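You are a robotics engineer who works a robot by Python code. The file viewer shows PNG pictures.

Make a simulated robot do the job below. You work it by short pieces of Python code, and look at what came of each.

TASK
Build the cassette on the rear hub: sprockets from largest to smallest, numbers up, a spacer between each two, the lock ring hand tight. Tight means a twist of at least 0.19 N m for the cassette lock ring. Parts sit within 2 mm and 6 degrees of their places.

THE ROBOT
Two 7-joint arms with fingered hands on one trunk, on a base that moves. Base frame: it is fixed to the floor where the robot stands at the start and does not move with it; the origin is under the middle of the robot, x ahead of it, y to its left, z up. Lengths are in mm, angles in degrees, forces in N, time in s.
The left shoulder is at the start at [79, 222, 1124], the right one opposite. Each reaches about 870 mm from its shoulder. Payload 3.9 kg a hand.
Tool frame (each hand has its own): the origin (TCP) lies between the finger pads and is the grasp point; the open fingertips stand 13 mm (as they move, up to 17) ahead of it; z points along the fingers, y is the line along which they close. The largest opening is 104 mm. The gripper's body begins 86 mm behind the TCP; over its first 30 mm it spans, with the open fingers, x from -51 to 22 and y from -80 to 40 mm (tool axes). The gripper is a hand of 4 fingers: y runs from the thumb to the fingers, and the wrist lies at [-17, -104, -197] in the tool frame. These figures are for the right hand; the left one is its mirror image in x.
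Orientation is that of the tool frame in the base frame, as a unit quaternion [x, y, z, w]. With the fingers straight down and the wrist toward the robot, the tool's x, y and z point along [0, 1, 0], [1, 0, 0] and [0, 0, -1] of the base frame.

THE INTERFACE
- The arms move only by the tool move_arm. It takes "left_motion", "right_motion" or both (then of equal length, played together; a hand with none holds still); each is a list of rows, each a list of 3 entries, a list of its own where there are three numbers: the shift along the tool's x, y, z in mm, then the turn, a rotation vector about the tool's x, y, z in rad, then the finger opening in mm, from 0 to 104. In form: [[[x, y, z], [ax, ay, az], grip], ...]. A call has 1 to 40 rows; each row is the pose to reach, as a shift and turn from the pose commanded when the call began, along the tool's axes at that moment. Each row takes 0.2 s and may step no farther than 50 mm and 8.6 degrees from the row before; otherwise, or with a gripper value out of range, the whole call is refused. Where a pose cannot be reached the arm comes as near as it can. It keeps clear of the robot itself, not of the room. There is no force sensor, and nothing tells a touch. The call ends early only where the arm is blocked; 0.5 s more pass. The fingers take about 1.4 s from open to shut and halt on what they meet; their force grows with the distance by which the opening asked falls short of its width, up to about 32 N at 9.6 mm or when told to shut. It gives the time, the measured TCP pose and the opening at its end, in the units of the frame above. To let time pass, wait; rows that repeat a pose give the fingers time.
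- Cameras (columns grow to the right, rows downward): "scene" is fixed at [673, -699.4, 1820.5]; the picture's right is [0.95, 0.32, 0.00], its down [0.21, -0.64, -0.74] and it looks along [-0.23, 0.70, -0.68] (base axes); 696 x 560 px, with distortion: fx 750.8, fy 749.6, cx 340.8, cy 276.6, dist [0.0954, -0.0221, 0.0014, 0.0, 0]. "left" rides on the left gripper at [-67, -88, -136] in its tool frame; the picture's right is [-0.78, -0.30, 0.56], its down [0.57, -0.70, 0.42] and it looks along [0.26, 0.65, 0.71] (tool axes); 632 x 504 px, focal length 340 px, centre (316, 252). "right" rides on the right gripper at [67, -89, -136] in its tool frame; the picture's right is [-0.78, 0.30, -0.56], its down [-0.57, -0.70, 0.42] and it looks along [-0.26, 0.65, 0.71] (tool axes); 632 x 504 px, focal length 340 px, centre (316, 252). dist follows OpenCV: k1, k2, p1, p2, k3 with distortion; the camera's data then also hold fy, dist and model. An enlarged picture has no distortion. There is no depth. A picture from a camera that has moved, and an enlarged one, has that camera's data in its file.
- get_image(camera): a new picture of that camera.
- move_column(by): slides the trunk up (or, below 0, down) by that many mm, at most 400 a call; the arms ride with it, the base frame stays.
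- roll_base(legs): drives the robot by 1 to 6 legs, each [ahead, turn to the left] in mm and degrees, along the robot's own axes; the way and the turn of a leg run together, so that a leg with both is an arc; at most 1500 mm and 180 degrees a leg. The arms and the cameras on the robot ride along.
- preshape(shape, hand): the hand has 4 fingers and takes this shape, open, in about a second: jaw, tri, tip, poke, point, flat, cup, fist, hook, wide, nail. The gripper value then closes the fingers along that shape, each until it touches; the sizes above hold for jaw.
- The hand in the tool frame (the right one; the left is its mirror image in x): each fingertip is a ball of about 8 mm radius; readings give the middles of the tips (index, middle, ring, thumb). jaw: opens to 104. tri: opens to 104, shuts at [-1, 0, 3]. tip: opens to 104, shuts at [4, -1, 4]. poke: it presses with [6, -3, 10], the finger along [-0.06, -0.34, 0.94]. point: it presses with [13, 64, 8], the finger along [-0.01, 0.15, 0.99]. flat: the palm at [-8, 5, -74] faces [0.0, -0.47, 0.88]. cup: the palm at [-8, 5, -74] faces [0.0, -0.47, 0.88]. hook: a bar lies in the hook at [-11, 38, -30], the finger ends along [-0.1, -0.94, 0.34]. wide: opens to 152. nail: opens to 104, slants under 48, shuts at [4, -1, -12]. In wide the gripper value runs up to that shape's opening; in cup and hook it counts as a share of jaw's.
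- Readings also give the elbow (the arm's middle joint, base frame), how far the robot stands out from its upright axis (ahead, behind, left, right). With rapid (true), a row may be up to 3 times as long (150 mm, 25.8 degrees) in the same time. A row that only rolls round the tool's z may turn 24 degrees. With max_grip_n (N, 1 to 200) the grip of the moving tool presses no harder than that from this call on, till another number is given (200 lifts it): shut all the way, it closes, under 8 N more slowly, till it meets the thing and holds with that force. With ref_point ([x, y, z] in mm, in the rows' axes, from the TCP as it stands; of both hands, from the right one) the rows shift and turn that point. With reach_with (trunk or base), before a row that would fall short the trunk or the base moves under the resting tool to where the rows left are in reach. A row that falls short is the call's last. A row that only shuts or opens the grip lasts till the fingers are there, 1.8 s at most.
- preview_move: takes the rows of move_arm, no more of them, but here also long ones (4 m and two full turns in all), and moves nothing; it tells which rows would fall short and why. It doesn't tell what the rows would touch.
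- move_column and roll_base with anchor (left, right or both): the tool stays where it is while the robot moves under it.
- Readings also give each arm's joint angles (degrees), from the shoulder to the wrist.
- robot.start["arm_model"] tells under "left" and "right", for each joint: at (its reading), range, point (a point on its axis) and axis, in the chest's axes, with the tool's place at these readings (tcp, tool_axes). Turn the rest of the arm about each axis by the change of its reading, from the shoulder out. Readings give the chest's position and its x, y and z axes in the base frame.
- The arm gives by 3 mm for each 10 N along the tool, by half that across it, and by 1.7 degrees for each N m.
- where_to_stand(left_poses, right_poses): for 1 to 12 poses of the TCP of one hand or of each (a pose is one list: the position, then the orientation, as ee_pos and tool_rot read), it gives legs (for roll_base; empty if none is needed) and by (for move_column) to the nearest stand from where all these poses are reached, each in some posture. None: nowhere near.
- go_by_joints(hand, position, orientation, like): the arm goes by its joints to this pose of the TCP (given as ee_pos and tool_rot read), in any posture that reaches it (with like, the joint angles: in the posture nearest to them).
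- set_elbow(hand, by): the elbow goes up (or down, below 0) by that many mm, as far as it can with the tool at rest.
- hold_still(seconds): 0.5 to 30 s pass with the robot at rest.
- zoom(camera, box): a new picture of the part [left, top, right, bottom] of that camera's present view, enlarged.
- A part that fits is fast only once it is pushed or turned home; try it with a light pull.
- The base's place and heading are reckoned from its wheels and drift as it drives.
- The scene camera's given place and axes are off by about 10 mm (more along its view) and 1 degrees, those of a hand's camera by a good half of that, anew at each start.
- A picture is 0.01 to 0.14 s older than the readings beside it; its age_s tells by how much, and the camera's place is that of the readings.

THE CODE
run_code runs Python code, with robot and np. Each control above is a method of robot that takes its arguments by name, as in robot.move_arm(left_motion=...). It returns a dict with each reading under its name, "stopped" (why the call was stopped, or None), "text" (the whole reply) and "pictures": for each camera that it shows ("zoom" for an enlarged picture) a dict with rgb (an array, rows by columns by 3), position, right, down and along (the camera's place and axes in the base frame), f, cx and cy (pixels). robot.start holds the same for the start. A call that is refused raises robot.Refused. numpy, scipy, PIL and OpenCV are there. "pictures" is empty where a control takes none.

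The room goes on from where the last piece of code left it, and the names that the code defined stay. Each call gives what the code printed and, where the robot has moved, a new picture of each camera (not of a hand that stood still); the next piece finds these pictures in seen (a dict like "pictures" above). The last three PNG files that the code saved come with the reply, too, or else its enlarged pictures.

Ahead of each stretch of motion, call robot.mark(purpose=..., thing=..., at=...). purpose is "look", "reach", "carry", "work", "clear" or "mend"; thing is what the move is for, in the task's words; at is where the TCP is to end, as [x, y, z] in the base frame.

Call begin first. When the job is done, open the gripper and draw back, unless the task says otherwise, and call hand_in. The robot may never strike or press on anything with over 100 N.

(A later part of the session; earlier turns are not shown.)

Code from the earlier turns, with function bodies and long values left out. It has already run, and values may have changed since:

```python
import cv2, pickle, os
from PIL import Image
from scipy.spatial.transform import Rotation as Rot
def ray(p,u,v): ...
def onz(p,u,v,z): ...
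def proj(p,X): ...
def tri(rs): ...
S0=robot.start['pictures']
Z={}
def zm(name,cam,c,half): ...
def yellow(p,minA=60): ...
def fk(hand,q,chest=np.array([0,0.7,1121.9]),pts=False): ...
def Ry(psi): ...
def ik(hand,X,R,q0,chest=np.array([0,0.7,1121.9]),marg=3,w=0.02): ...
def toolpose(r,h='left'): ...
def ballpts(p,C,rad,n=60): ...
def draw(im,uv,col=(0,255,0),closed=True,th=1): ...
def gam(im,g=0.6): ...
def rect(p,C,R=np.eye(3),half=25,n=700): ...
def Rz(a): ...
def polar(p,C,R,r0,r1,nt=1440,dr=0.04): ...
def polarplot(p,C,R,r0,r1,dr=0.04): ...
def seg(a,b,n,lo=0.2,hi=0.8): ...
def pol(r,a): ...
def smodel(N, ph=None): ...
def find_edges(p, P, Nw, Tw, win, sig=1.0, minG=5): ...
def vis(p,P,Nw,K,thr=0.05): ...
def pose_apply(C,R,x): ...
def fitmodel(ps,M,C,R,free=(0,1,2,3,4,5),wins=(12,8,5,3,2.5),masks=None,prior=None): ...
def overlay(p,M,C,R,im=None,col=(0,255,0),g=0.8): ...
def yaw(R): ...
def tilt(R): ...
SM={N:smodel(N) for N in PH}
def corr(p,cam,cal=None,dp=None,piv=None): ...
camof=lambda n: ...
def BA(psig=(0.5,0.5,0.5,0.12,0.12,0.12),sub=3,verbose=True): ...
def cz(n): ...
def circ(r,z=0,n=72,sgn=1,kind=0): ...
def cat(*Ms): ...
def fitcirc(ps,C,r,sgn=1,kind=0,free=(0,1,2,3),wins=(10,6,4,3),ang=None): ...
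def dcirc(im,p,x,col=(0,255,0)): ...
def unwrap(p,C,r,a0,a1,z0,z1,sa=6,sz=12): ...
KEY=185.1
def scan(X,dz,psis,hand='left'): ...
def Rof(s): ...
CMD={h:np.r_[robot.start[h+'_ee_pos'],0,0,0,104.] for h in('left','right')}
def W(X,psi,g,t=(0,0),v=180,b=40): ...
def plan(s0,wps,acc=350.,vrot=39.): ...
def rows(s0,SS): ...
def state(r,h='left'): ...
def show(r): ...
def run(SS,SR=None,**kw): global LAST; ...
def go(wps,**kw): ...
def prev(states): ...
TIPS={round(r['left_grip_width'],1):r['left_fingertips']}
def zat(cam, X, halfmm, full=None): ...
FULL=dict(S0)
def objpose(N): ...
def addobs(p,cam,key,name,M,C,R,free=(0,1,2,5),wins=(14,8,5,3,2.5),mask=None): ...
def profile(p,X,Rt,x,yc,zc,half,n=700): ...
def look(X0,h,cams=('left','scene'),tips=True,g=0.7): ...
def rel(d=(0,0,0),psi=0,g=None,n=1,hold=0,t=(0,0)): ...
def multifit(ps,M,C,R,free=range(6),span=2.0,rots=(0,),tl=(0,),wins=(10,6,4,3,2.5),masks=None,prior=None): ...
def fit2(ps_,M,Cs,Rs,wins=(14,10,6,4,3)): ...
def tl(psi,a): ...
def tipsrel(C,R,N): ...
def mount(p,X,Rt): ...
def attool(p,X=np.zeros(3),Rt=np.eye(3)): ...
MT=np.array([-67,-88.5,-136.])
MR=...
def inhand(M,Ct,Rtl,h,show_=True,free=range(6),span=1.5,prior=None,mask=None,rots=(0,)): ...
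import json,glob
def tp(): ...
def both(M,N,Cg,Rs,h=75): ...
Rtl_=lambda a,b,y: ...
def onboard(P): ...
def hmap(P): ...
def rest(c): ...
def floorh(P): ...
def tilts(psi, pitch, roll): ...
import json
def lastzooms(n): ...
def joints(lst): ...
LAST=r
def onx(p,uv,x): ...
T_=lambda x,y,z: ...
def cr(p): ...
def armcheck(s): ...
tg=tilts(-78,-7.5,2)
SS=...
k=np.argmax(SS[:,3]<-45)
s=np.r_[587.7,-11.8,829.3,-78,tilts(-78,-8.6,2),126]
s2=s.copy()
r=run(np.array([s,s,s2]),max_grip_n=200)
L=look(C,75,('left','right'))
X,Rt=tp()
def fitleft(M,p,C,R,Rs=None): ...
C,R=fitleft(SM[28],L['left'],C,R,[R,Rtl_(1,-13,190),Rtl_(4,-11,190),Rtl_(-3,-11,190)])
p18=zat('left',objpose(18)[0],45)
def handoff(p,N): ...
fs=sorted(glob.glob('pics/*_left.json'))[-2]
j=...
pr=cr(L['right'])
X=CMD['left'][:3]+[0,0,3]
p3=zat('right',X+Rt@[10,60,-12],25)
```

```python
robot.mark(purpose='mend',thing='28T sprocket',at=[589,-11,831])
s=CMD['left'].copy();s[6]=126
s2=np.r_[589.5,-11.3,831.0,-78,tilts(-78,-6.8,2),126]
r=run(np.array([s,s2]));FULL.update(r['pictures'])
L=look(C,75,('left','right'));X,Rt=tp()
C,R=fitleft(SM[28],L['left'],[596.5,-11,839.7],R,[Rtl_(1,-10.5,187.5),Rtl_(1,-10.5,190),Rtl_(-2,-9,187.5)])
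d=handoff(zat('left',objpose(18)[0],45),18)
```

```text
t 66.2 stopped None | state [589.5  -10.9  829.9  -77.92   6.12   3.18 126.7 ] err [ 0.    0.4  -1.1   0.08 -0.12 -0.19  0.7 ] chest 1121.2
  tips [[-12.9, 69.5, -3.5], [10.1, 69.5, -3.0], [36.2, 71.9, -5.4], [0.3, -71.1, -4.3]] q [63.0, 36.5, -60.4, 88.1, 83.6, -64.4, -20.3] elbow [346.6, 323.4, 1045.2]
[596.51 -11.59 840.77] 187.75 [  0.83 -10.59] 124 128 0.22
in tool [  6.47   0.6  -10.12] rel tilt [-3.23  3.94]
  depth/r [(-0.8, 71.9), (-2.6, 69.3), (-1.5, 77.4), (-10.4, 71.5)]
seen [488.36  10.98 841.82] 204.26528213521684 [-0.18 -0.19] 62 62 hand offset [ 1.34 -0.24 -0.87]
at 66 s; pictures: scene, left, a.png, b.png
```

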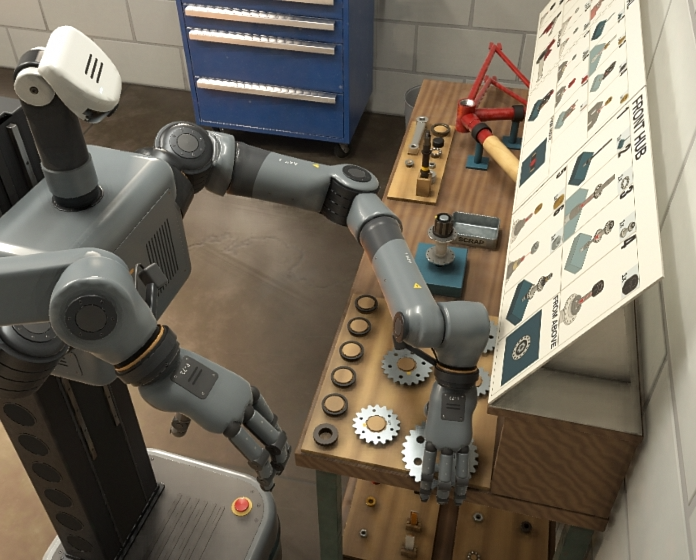

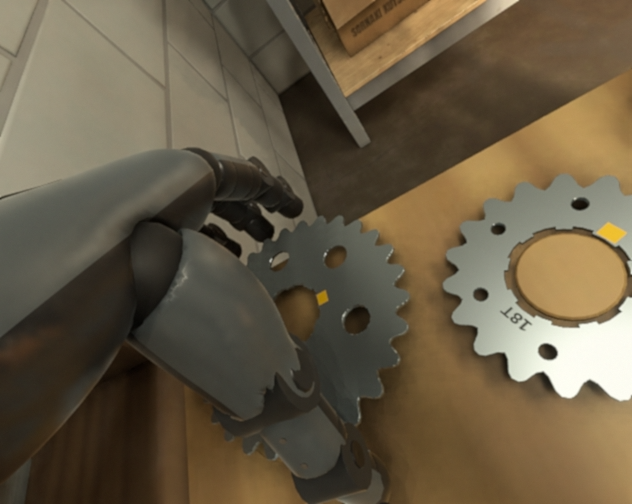

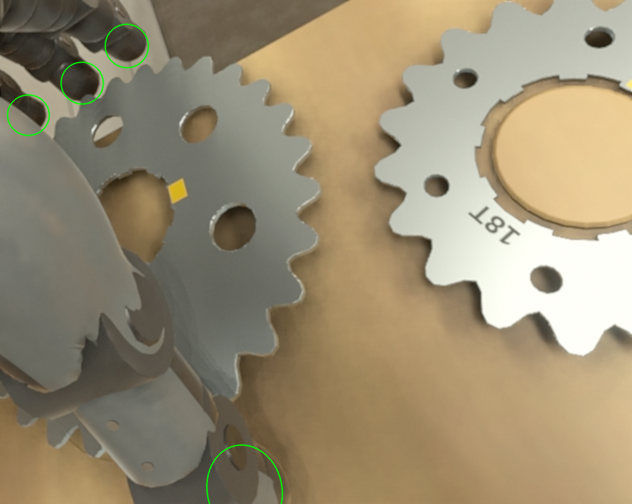

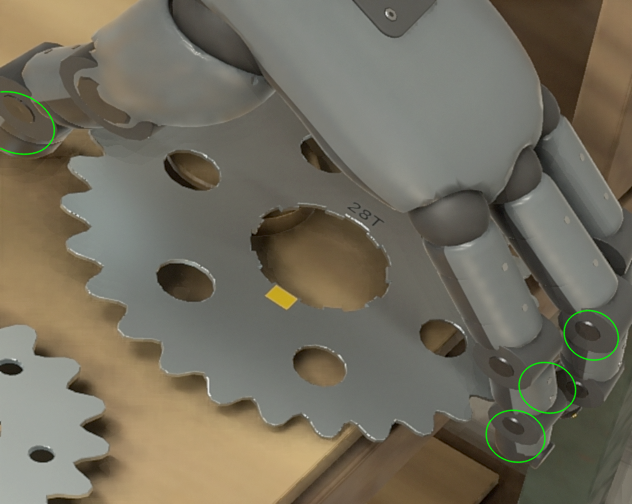

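```python
robot.mark(purpose='reach',thing='28T sprocket',at=[589.5,-11.3,831.3])
s=CMD['left'].copy();s[6]=98;s[2]+=0.3
r=run(np.array([s,s]),max_grip_n=14);FULL.update(r['pictures'])
L=look(C,75,('left','right'));X,Rt=tp()
C,R=fitleft(SM[28],L['left'],C,R,[R,Rtl_(-2,-9,187.5),Rtl_(2,-12,187.5)])
```

```text
t 67.6 stopped None | state [589.6  -13.   830.   -77.92   6.12   3.18 110.3 ] err [ 0.1  -1.7  -1.3   0.08 -0.12 -0.19 12.3 ] chest 1121.2
  tips [[-13.2, 62.4, 0.9], [10.4, 63.2, 3.4], [35.2, 57.7, 0.4], [-1.2, -61.5, 0.0]] q [63.1, 36.5, -60.3, 88.1, 83.7, -64.5, -20.3] elbow [345.4, 320.2, 1047.2]
[597.24 -12.72 839.74] 187.63 [  0.12 -10.09] 116 126 0.28
in tool [ 6.98  2.01 -8.96] rel tilt [-3.82  3.3 ]
  depth/r [(-5.0, 64.2), (-9.0, 61.9), (-8.0, 62.6), (-12.0, 63.5)]
at 68 s; pictures: scene, left, a.png, b.png
```

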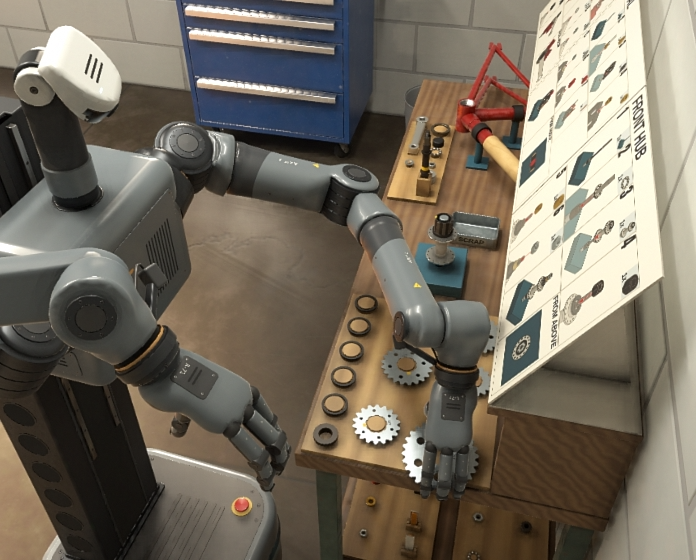

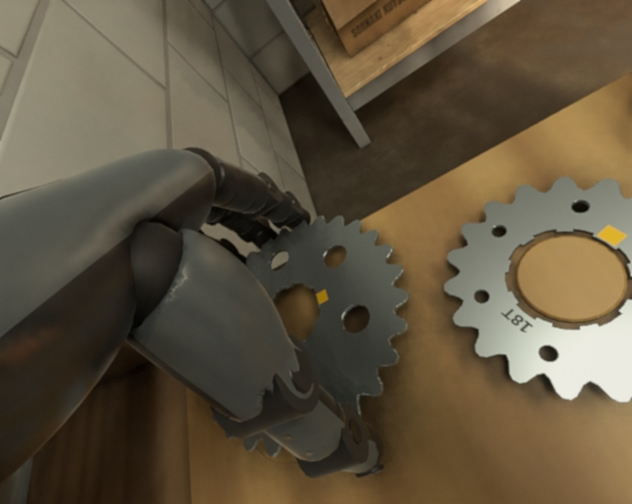

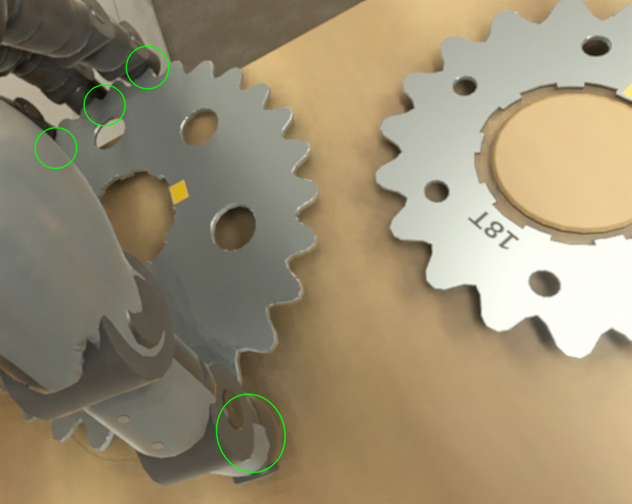

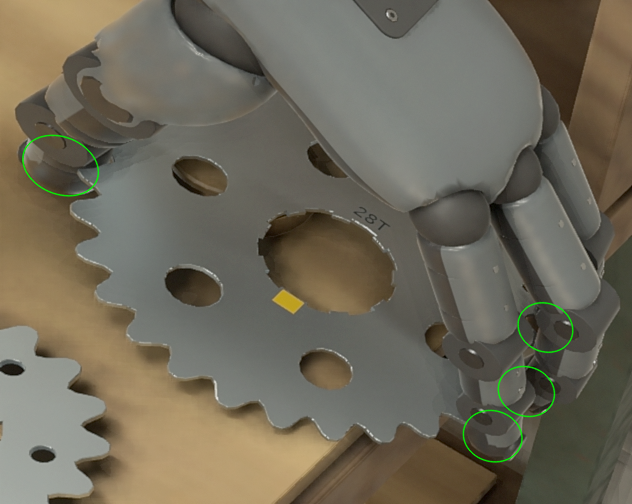

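```python
robot.mark(purpose='carry',thing='28T sprocket',at=[589.5,-11.3,837.3])
r=run(rel((0,0,6),n=3));FULL.update(r['pictures'])
L=look(C+[0,0,6],75,('left','right'));X,Rt=tp()
C,R=fitleft(SM[28],L['left'],C+[0,0,4.5],R,[R,Rtl_(-2,-8,187.5),Rtl_(0,-7,187.5),Rtl_(2,-12,187.5)])
```

```text
t 68.5 stopped None | state [591.6  -11.9  836.1  -77.91   6.24   3.2  111.  ] err [ 2.1  -0.6  -1.2   0.09  0.   -0.17 13.  ] chest 1121.2
  tips [[-13.2, 62.4, 0.9], [10.4, 63.2, 3.4], [35.2, 57.7, 0.4], [0.5, -60.5, 0.3]] q [63.4, 36.6, -60.0, 88.3, 83.9, -65.0, -20.0] elbow [346.0, 321.9, 1046.1]
[597.49 -12.77 845.64] 187.09 [ -2.15 -10.87] 122 129 0.28
in tool [ 7.23  2.11 -8.88] rel tilt [-6.19  3.48]
  depth/r [(-3.8, 64.3), (-8.8, 61.8), (-8.8, 62.3), (-12.2, 62.5)]
at 68 s; pictures: scene, left, a.png, b.png
```

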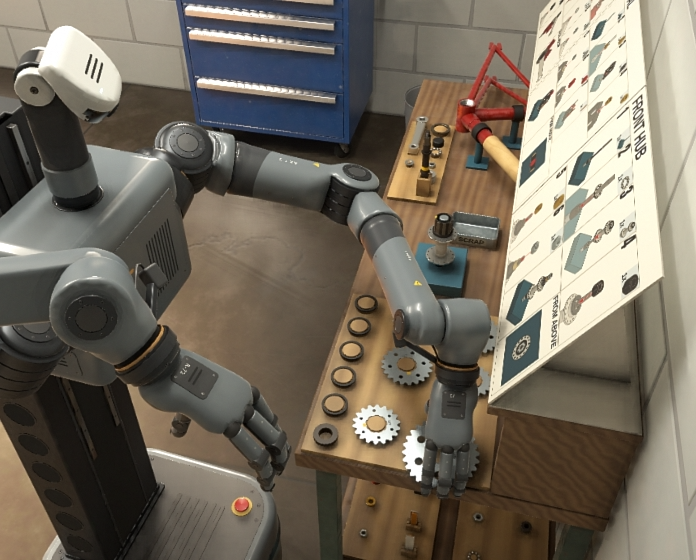

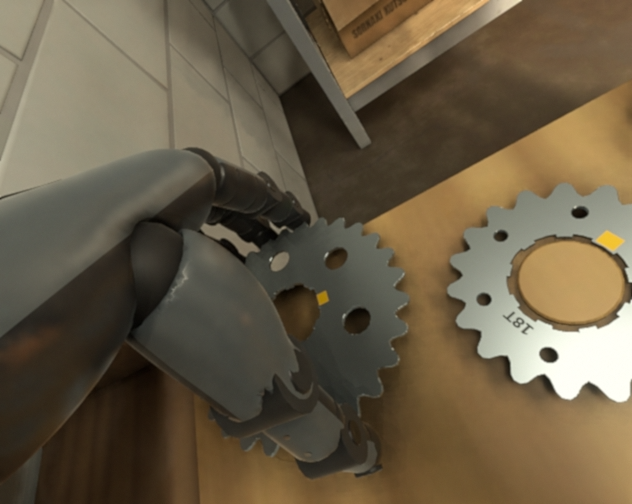

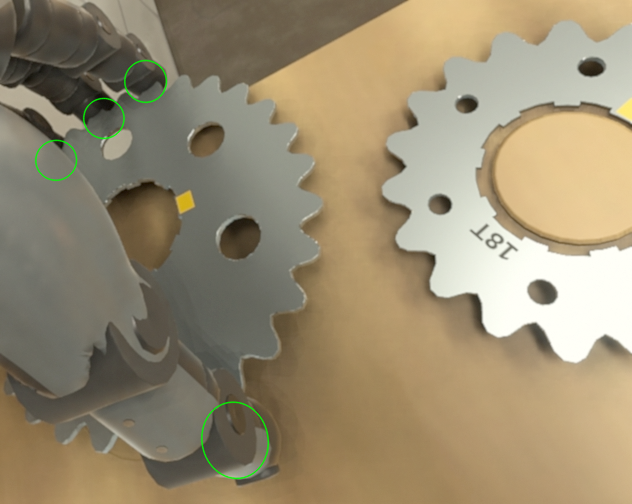

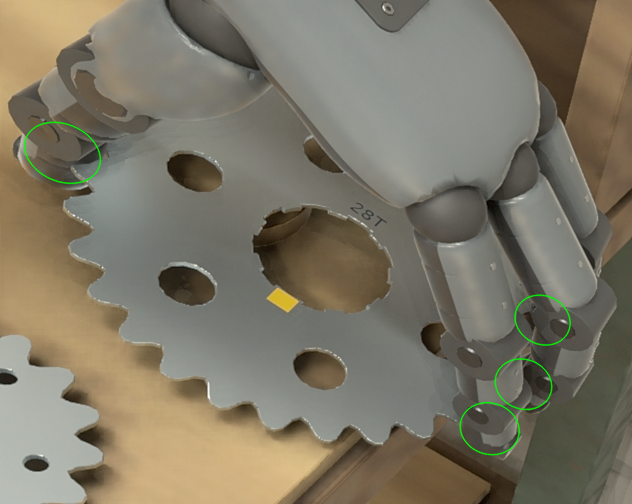

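```python
r=robot.hold_still(seconds=1.0);LAST=r;show(r)
p=zat('left',C,62)
C,R=fitleft(SM[28],p,C,R,[R,Rtl_(-5,-11.5,187)])
```

```text
t 69.5 stopped None | state [591.6  -11.9  836.1  -77.91   6.24   3.2  111.3 ] err [ 2.1  -0.6  -1.2   0.09  0.   -0.17 13.3 ] chest 1121.2
  tips [[-13.6, 61.3, 0.5], [10.4, 63.2, 3.4], [35.2, 57.7, 0.4], [0.5, -60.5, 0.3]] q [63.4, 36.6, -60.0, 88.3, 83.8, -65.0, -20.0] elbow [346.0, 321.9, 1046.1]
[597.55 -12.5  845.86] 186.94 [ -2.1  -10.97] 116 120 0.31
in tool [ 7.33  1.83 -9.08] rel tilt [-6.16  3.59]
  depth/r [(-3.5, 63.7), (-8.9, 62.1), (-8.9, 62.5), (-12.5, 62.2)]
at 69 s; pictures: scene, 233_zoom.png
```

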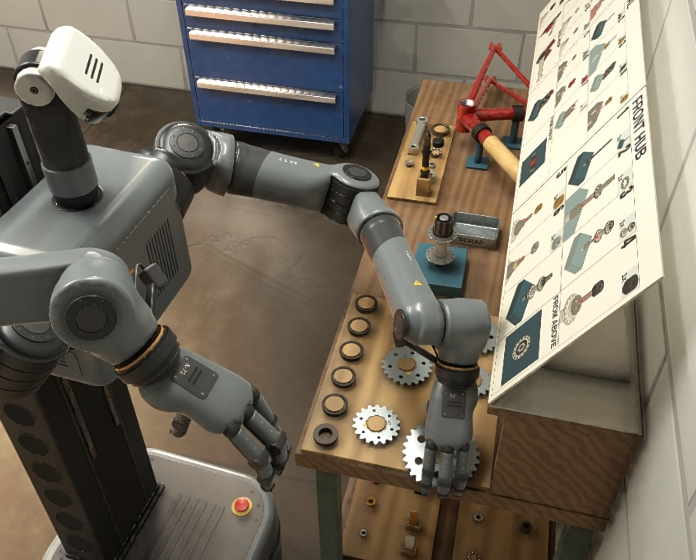

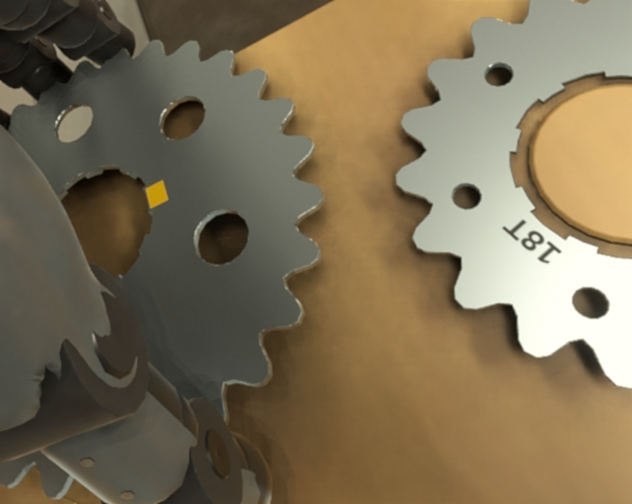

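```python
a,b=corr(Z['sc_hub2'],'scene'),cz('l_hub')
hi,i=fitcirc([a,b],np.array([502,409,967.]),13.7,-1,2,wins=(6,4,3));ho,i2=fitcirc([a,b],hi[:3],16.1,1,0,wins=(5,3));print(hi,i,ho,i2)
HUB=np.r_[(hi[:2]+ho[:2])/2,967.2];print(HUB)
X,Rt=tp();Ct,Rtl=Rt.T@(C-X),Rt.T@R
def handfor(Cw,Rw,Ct,Rtl,g):
    Rh=Rw@Rtl.T;Xh=np.array(Cw)-Rh@Ct
    psi=np.degrees(np.arctan2(Rh[1,1],Rh[0,1]))
    for _ in range(6):
        v=np.degrees(Rot.from_matrix(Rh@Ry(psi).T).as_rotvec());psi+=v[2]
    return np.r_[Xh,psi,v[:2],g]
def Ws(s,d=(0,0,0),v=180,b=40): return dict(s=np.r_[s[:3]+np.array(d),s[3:]],v=v,b=b)
sh=handfor(HUB+[0,0,7.5],Rz(KEY),Ct,Rtl,98);print(sh)
robot.mark(purpose='carry',thing='28T sprocket',at=sh[:3].tolist())
s0=CMD['left']
SS=plan(s0,[W([574,-8,874],-78,98,t=s0[4:6]*0.8,v=90,b=15),W([520,110,945],-79,98,t=sh[4:6],v=170,b=60),W([sh[0],sh[1]-110,992],sh[3],98,t=sh[4:6],v=170,b=50),Ws(sh,(0,0,24),v=130,b=12),Ws(sh,v=45)],acc=300)
print(len(SS),robot.preview_move(left_motion=rows(s0,SS))['text'][:60])
r=run(SS);FULL.update(r['pictures'])
L=look(HUB+[0,0,5],66,('left','scene'))
```

```text
[501.93 408.89 966.87  13.73] (234, 211) [501.97 408.87 967.58  16.12] (131, 120)
[501.95 408.88 967.2 ]
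[493.58 408.76 966.37 -80.39  -4.58   5.49  98.  ]
20 every row is in reach
left fingertips at the last pose, as n
t 73.9 stopped None | state [494.   408.9  964.6  -80.14  -4.73   5.46 112.3 ] err [ 0.42  0.14 -1.77  0.26 -0.15 -0.02 14.3 ] chest 1121.4
  tips [[-13.6, 61.3, 0.5], [10.4, 62.3, 2.9], [35.0, 58.1, 0.7], [-0.4, -60.4, 0.0]] q [33.0, 88.4, -22.1, 87.6, 131.2, -90.2, -66.8] elbow [163.4, 500.6, 1137.5]
at 74 s; pictures: scene, left, a.png, b.png
```

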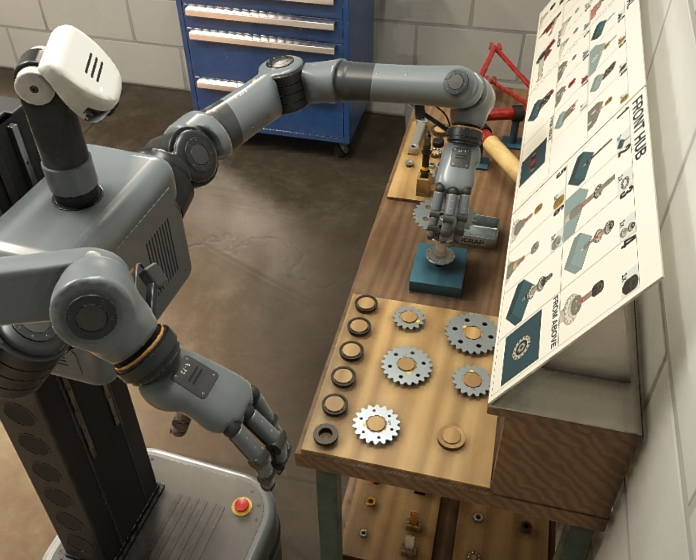

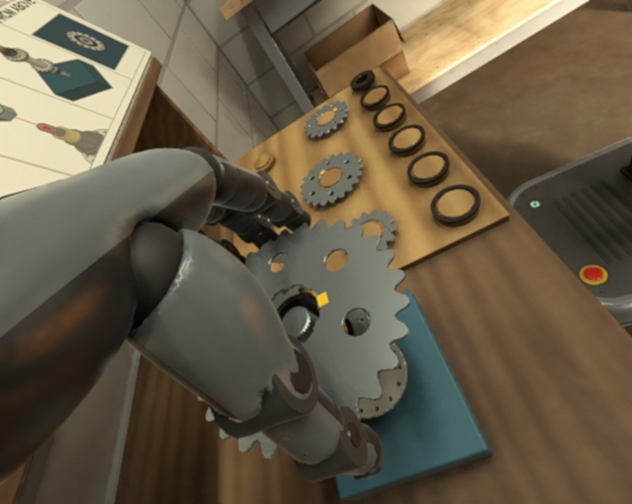

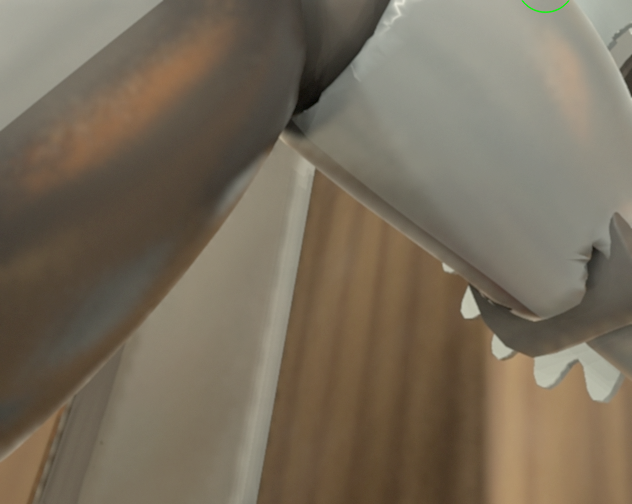

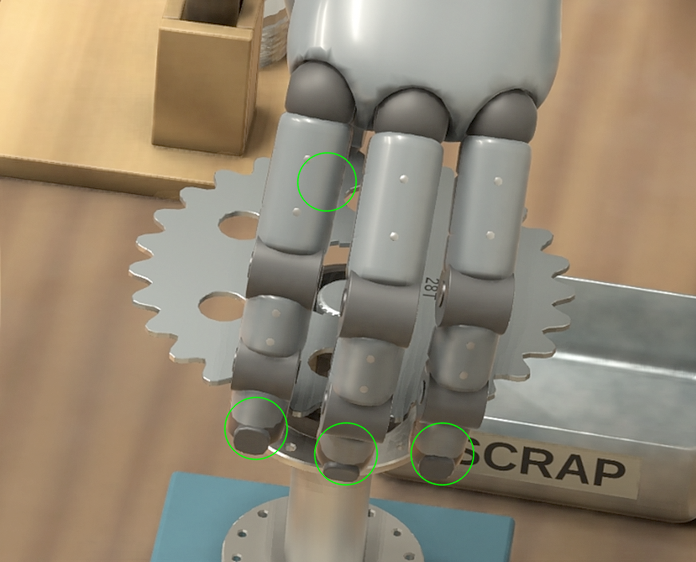

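```python
def zat(cam,X0,halfmm):
    p=attool(S0['left'],*tp()) if cam=='left' else FULL[cam]
    pc=corr(p,cam);c=proj(pc,X0)[0];h=halfmm*p['f']/((X0-pc['position'])@pc['along'])
    return zm('_t',cam,c,max(h,42 if cam!='scene' else 40))
X,Rt=tp();p=zat('left',X+Rt@Ct,62);ph=zat('left',HUB,20);pS=L['scene']
C,R=fitleft(SM[28],p,X+Rt@Ct,Rt@Rtl)
pl=corr(attool(ph,X,Rt),'left');im=overlay(pl,SM[28],C,R,g=0.55);dcirc(im,pl,np.r_[HUB,13.73],(255,0,0));dcirc(im,pl,np.r_[HUB,16.13],(255,0,0));Image.fromarray(im).save('a.png')
Image.fromarray(gam(ph['rgb'],0.5)).save('b.png')
ps=corr(pS,'scene');Cs,_,i=fitmodel([ps],SM[28],C,R,free=(0,2),wins=(8,5,3,2));print('scene',Cs,i['inl'],i['n'],i['med'])
Image.fromarray(overlay(ps,SM[28],Cs,R)).save('c.png')
```

```text
[502.11 409.29 974.64] 185.15 [-0.61  0.06] 115 122 0.25
in tool [ 7.56  1.47 -9.07] rel tilt [-6.76  3.56]
  depth/r [(-3.3, 64.1), (-8.4, 61.5), (-9.4, 63.0), (-11.9, 61.9)]
scene [501.97 409.29 974.29] 93 98 0.2
at 74 s; pictures: a.png, b.png, c.png
```

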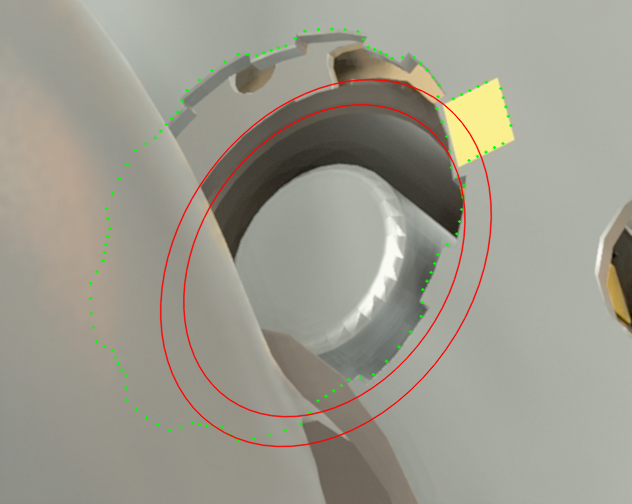

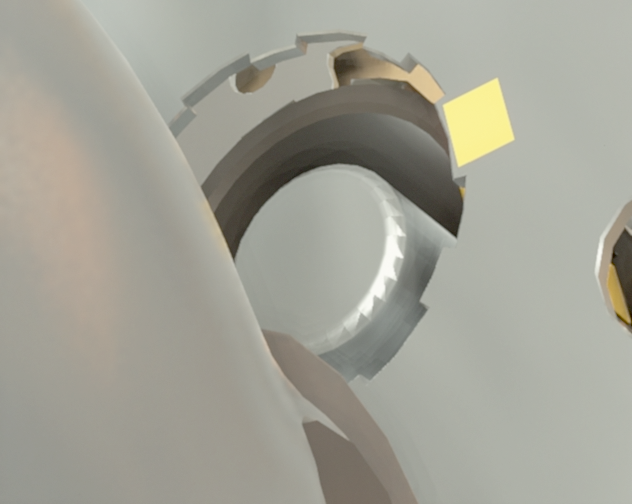

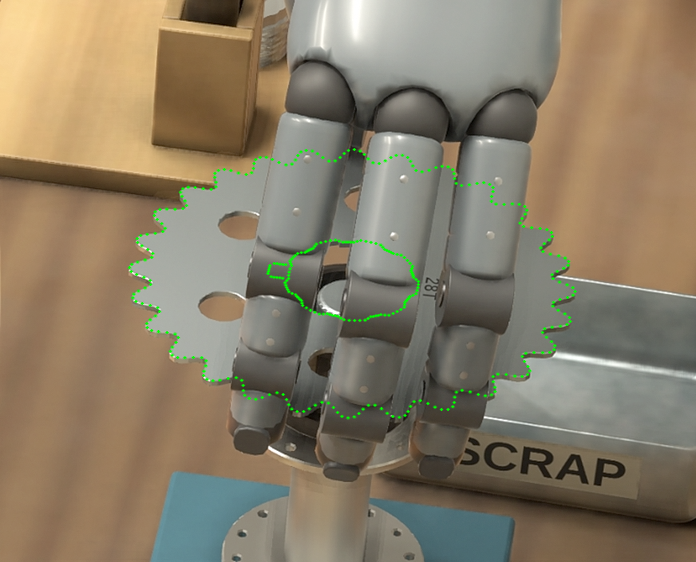

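```python
ax_,i=fitcirc([a,b],HUB+[0,0,0.5],8.6,1,0,free=(2,3),wins=(8,5,3));print('axle',ax_,i)
def hubmodel():
    out=[]
    for t in np.arange(0,360,4.):
        out.append((np.r_[pol(13.73,t),-0.3],np.r_[-pol(1,t),0],2))
        u=(t%40)
        spl=(10<=u<=30) and (15<=t<=345)
        near=min(abs(u-10),abs(u-30),abs(t-15),abs(t-345))<2.1
        if not near: out.append((np.r_[pol(17.3,t),-0.6] if spl else np.r_[pol(16.13,t),0.35],np.r_[pol(1,t),0],0))
        if t%8==0: out.append((np.r_[pol(ax_[3],t),ax_[2]-HUB[2]],np.r_[pol(1,t),0],0))
    return [np.array([o[k] for o in out]) for k in range(3)]
HM=hubmodel()
for nm,pp in(('scene',a),('left0',b)):
    c,r_,i=fitmodel([pp],HM,HUB.copy(),Rz(KEY),free=(0,1),wins=(3,2));print(nm,c-HUB,i['inl'],i['n'],i['med'])
    _,Q,m,nn=i['D'][0];e=-((proj(pp,c+Q@r_.T)-m)*nn).sum(1)/pp['f']*((c-pp['position'])@pp['along']);rr_=np.round(np.hypot(Q[:,0],Q[:,1]),1)
    print({float(k):(round(float(np.median(e[rr_==k])),2),int((rr_==k).sum())) for k in np.unique(rr_)})
THUMB=np.array([[0,200],[150,215],[215,232],[262,277],[283,318],[305,345],[322,372],[345,395],[392,435],[385,490],[0,504]],float)
def tofull(p,m): return (m-[p['cx'],p['cy']])/p['f']*339.8+[316,252]
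def inpoly(poly,uv): return np.array([cv2.pointPolygonTest(poly.astype(np.float32),(float(u),float(v)),False)>=0 for u,v in uv])
def seethrough(pc,Pw,C,R,rin,rout,thick):
    o=pc['position'];ok=np.ones(len(Pw),bool)
    for dz in (0,-thick):
        c=C+R[:,2]*dz;t=((c-o)@R[:,2])/((Pw-o)@R[:,2]);q=o+(Pw-o)*t[:,None]-c;r=np.linalg.norm(q,axis=1);ok&=(r<rin-0.3)|(r>rout+0.5)|(t>1)
    return ok
def hubfit(ph,C,R,rin,rout,thick,H0=None,poly=None,f='a'):
    X,Rt=tp();pl=corr(attool(ph,X,Rt),'left');H=HUB.copy() if H0 is None else H0
    poly=THUMB if poly is None else poly
    for wins in((12,8),(5,3,2)):
        mask=lambda P0,m: seethrough(pl,H+P0@Rz(KEY).T,C,R,rin,rout,thick)&~inpoly(poly,tofull(pl,m))
        H,_,i=fitmodel([pl],HM,H,Rz(KEY),free=(0,1),wins=wins,masks=[mask])
    im=gam(ph['rgb'],0.55);_,Q,m,nn=i['D'][0]
    for u in proj(pl,H+Q@Rz(KEY).T): cv2.circle(im,(int(u[0]*16),int(u[1]*16)),20,(255,0,0),-1,cv2.LINE_AA,4)
    Image.fromarray(im).save(f+'.png');print('hub seen',H,i['inl'],i['n'],i['med'])
    return H,(H-pl['position'])/np.linalg.norm(H-pl['position'])
def fuse(Cl,Hl,rl,Cs):
    sp=corr(S0['scene'],'scene')['position'];rs=(Cs-sp)/np.linalg.norm(Cs-sp)
    A=np.c_[rl,-rs];y=(Cs-HUB)-(Cl-Hl);x=np.linalg.lstsq(A,y,rcond=None)[0]
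    D1=Cl-Hl+x[0]*rl;D2=Cs-HUB+x[1]*rs;print('offset: left only',Cl-Hl,'fused',D1,D2);return (D1+D2)/2
Hl,rl=hubfit(ph,C,R,16.6,59,2);D=fuse(C,Hl,rl,Cs)
```

```text
axle [501.95 408.88 967.85   8.46] (130, 123)
scene [0.12 0.02 0.  ] 127 133 0.17
{8.5: (-0.01, 23), 13.7: (0.01, 83), 16.1: (0.02, 15), 17.3: (-0.04, 12)}
left0 [-0.05 -0.02  0.  ] 128 131 0.25
{8.5: (0.03, 24), 13.7: (-0.0, 82), 16.1: (0.02, 14), 17.3: (-0.04, 11)}
hub seen [501.89 409.56 967.2 ] 47 51 0.18
offset: left only [ 0.22 -0.27  7.44] fused [ 0.15 -0.19  7.57] [ 0.12 -0.2   7.56]
at 74 s; pictures: a.png
```

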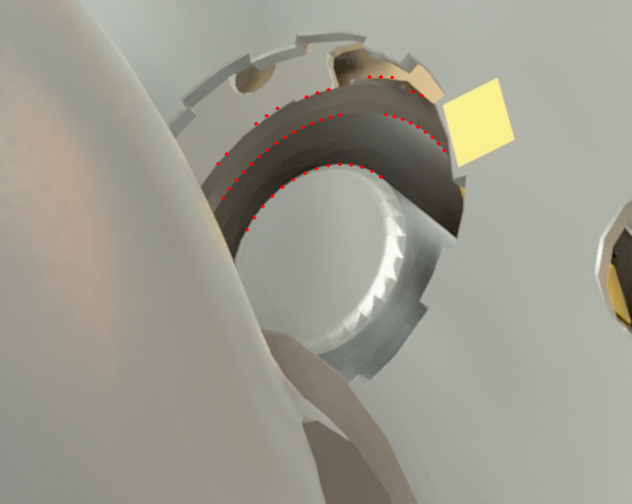

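```python
c,r_,i=fitmodel([ps],SM[28],Cs,R,free=(0,2,5),wins=(3,2));print('scene yaw',yaw(r_))
c,r_,i=fitmodel([a],HM,HUB.copy(),Rz(KEY),free=(0,1,5),wins=(3,2))
def movepart(Ct,dC,dyaw=0,dtilt=(0,0)):
    # new commanded state that shifts the held part by dC and turns it about its own centre
    s=CMD['left'].copy();c=s[:3]+Rof(s)@Ct;s2=s.copy();s2[3]+=dyaw;s2[4]+=dtilt[1];s2[5]-=dtilt[0]
    s2[:3]=c+np.array(dC)-Rof(s2)@Ct;return s2
X,Rt=tp();Ct,Rtl=Rt.T@(C-X),Rt.T@R
s1=movepart(Ct,[-D[0],-D[1],-3.5],0,tilt(R))
robot.mark(purpose='carry',thing='28T sprocket',at=(s1[:3]+[0,0,-8]).tolist())
r=go([Ws(s1,v=15,b=0.5),Ws(s1,(0,0,-8),v=15)])
p=zat('left',HUB+[0,0,-4],62);ph=zat('left',HUB,24);Image.fromarray(gam(ph['rgb'],0.6)).save('b.png')
C,R=fitleft(SM[28],p,HUB+[0,0,-4],Rz(KEY),[Rz(KEY),Rtl_(4,0,KEY),Rtl_(-4,0,KEY)])
```

```text
scene yaw 185.1394530921642
t 75.2 stopped None | state [493.6  409.3  954.   -80.15  -4.32   6.08 111.1 ] err [ 0.24  0.33 -0.96  0.24  0.2  -0.02 13.1 ] chest 1121.4
  tips [[-13.6, 61.3, 0.5], [10.9, 63.1, 2.9], [35.0, 58.1, 0.7], [-0.4, -60.4, 0.0]] q [32.5, 87.5, -22.7, 87.6, 130.2, -89.9, -67.0] elbow [162.1, 502.6, 1129.9]
[501.89 409.27 963.25] 185.11 [-1.88 -0.84] 113 119 0.25
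in tool [ 7.44  1.63 -9.15] rel tilt [-8.67  3.72]
  depth/r [(-2.5, 64.0), (-8.4, 62.2), (-10.2, 62.8), (-11.9, 62.1)]
at 75 s; pictures: scene, left, b.png
```

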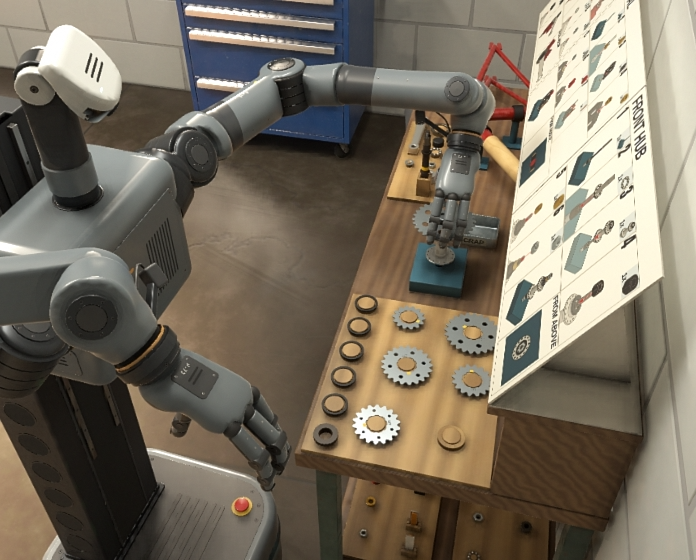

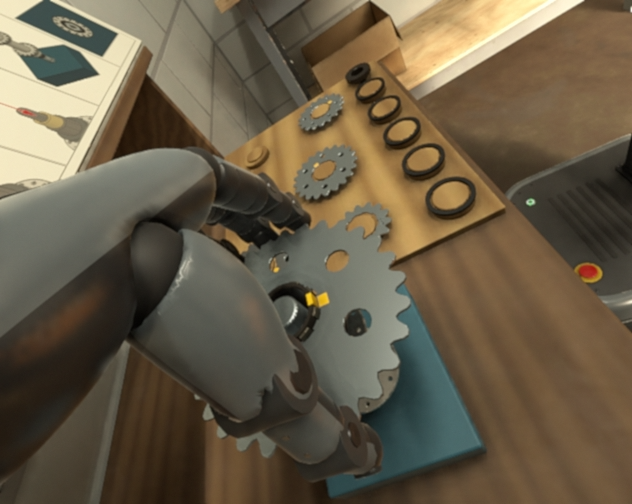

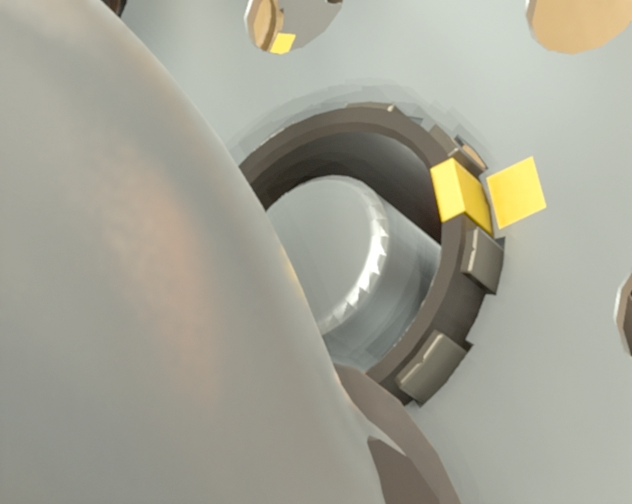

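```python
X,Rt=tp();Ct,Rtl=Rt.T@(C-X),Rt.T@R
s1=movepart(Ct,[0,0,-20.6],0,tilt(R)*0.8)
robot.mark(purpose='carry',thing='28T sprocket',at=s1[:3].tolist())
SS=plan(CMD['left'],[Ws(s1,v=35)]);s2=s1.copy();s2[6]=126
r=run(np.vstack([SS,s1,s2]))
# spacer positions from the scene camera
SP={}
for k,(n,c) in {1:('sc_lock2',(387,151)),2:('sc_s3',(302,445)),3:('sc_s3',(356,275)),4:('sc_s3',(405,112)),5:('sc_14',(70,187))}.items():
    pp=corr(Z[n],'scene');x,i=fitcirc([pp],onz(pp,*c,842.1),21.78,1,2,free=(0,1),wins=(6,4,3));SP[k]=x[:3];print(k,x,i)
p=zat('left',HUB+[0,0,-24],62);C,R=fitleft(SM[28],p,HUB+[0,0,-24.7],Rz(KEY),[Rz(KEY)])
Image.fromarray(gam(p['rgb'],0.7)).save('a.png')
```

```text
t 77.5 stopped None | state [493.3  408.2  933.5  -79.83  -5.16   7.49 125.9 ] err [ 0.15 -0.67 -1.09  0.57  0.03 -0.11 -0.1 ] chest 1121.4
  tips [[-12.5, 69.2, -4.0], [10.8, 71.6, -3.3], [36.1, 70.3, -6.0], [0.1, -71.5, -3.7]] q [32.1, 85.3, -23.8, 86.0, 129.1, -90.2, -67.6] elbow [168.1, 498.3, 1120.0]
1 [413.03  27.82 842.1   21.78] (120, 114)
2 [408.21  88.75 842.1   21.78] (120, 114)
3 [403.36 149.66 842.1   21.78] (120, 114)
4 [398.52 210.56 842.1   21.78] (120, 114)
5 [393.71 271.4  842.1   21.78] (98, 96)
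[501.71 409.5  941.78] 185.41 [-0.02 -0.17] 126 131 0.21
in tool [ 7.42  1.36 -8.28] rel tilt [-8.29  3.92]
  depth/r [(3.3, 70.8), (-0.6, 70.5), (-1.7, 74.7), (-8.5, 72.9)]
at 78 s; pictures: scene, left, a.png
```

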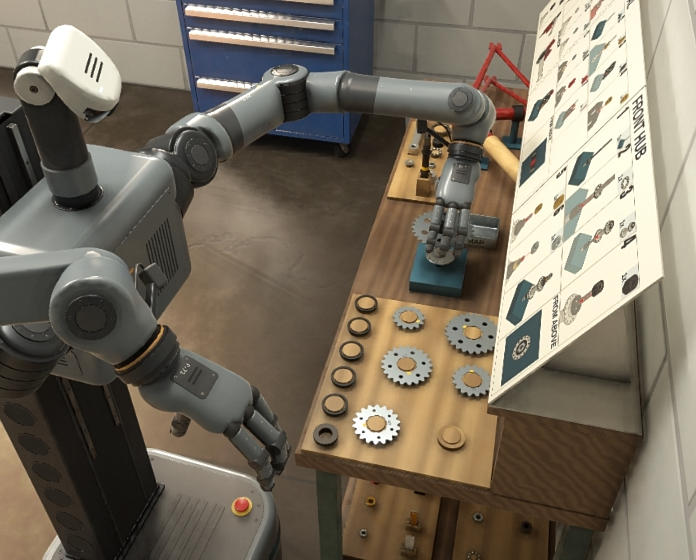

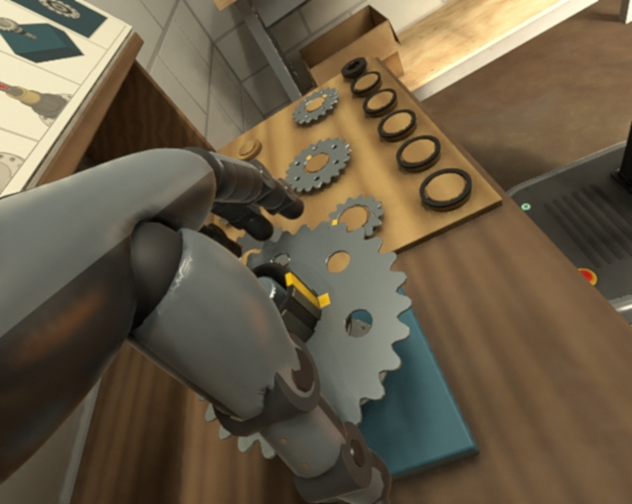

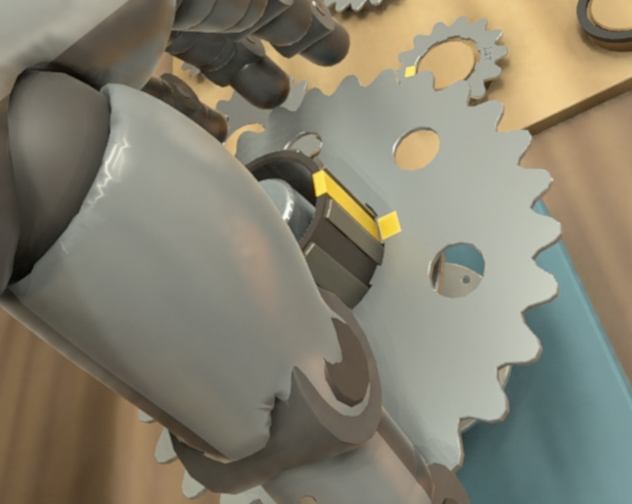

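```python
def state(r,h='left'):
    X,R=toolpose(r,h);psi=np.degrees(np.arctan2(R[1,1],R[0,1]))
    for _ in range(6):
        v=np.degrees(Rot.from_matrix(R@Ry(psi).T).as_rotvec());psi+=v[2]
    return np.r_[X,psi,v[:2],r[h+'_grip_width']]
def regrip(SS,k,g,step=16):
    # change the opening from row k on, in steps of 3 mm or more
    SS=SS.copy();g0=SS[k-1,6] if k else CMD['left'][6];n=max(1,int(np.ceil(abs(g-g0)/step)))
    for i in range(k,len(SS)): SS[i,6]=g0+(g-g0)*min(1,(i-k+1)/n)
    return SS
tgt=np.r_[SP[5][:2]+[0,-1],864]
robot.mark(purpose='clear',thing='28T sprocket',at=[490,405,990])
s0=CMD['left']
SS=plan(s0,[W([492,408,992],-78,126,t=(-3,4),v=110,b=18),W([425,320,975],-45,126,v=170,b=45),W([tgt[0],tgt[1],890],0,126,v=150,b=15),W(tgt,0,126,v=80)])
k=int(np.argmax(SS[:,1]<372));SS=regrip(SS,k,56)
print(len(SS),k,SS[::2,[0,1,2,3,6]].round(0))
robot.mark(purpose='reach',thing='spacer',at=tgt.tolist())
r=run(SS);TIPS[56]=r['left_fingertips']
L=look(SP[5],40,('left','scene'))
```

```text
15 4 [[493. 409. 942. -80. 126.]
 [491. 407. 984. -78. 126.]
 [461. 368. 984. -63. 112.]
 [432. 329. 974. -48.  84.]
 [416. 306. 951. -32.  56.]
 [405. 289. 921. -17.  56.]
 [395. 272. 890.  -1.  56.]
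 [394. 270. 864.   0.  56.]]
t 80.0 stopped None | state [413.2  300.4  942.   -28.25   0.04   0.16  59.2 ] err [ 19.49  30.    78.   -28.25   0.04   0.16   3.2 ] chest 1121.6
  tips [[-9.8, 33.3, 4.0], [10.7, 34.4, 4.2], [33.1, 36.5, -0.2], [0.1, -39.9, 2.9]] q [15.1, 146.4, -23.9, 144.4, 142.8, -12.8, -16.7] elbow [56.7, 392.8, 1357.6]
at 80 s; pictures: scene, left, a.png, b.png
```

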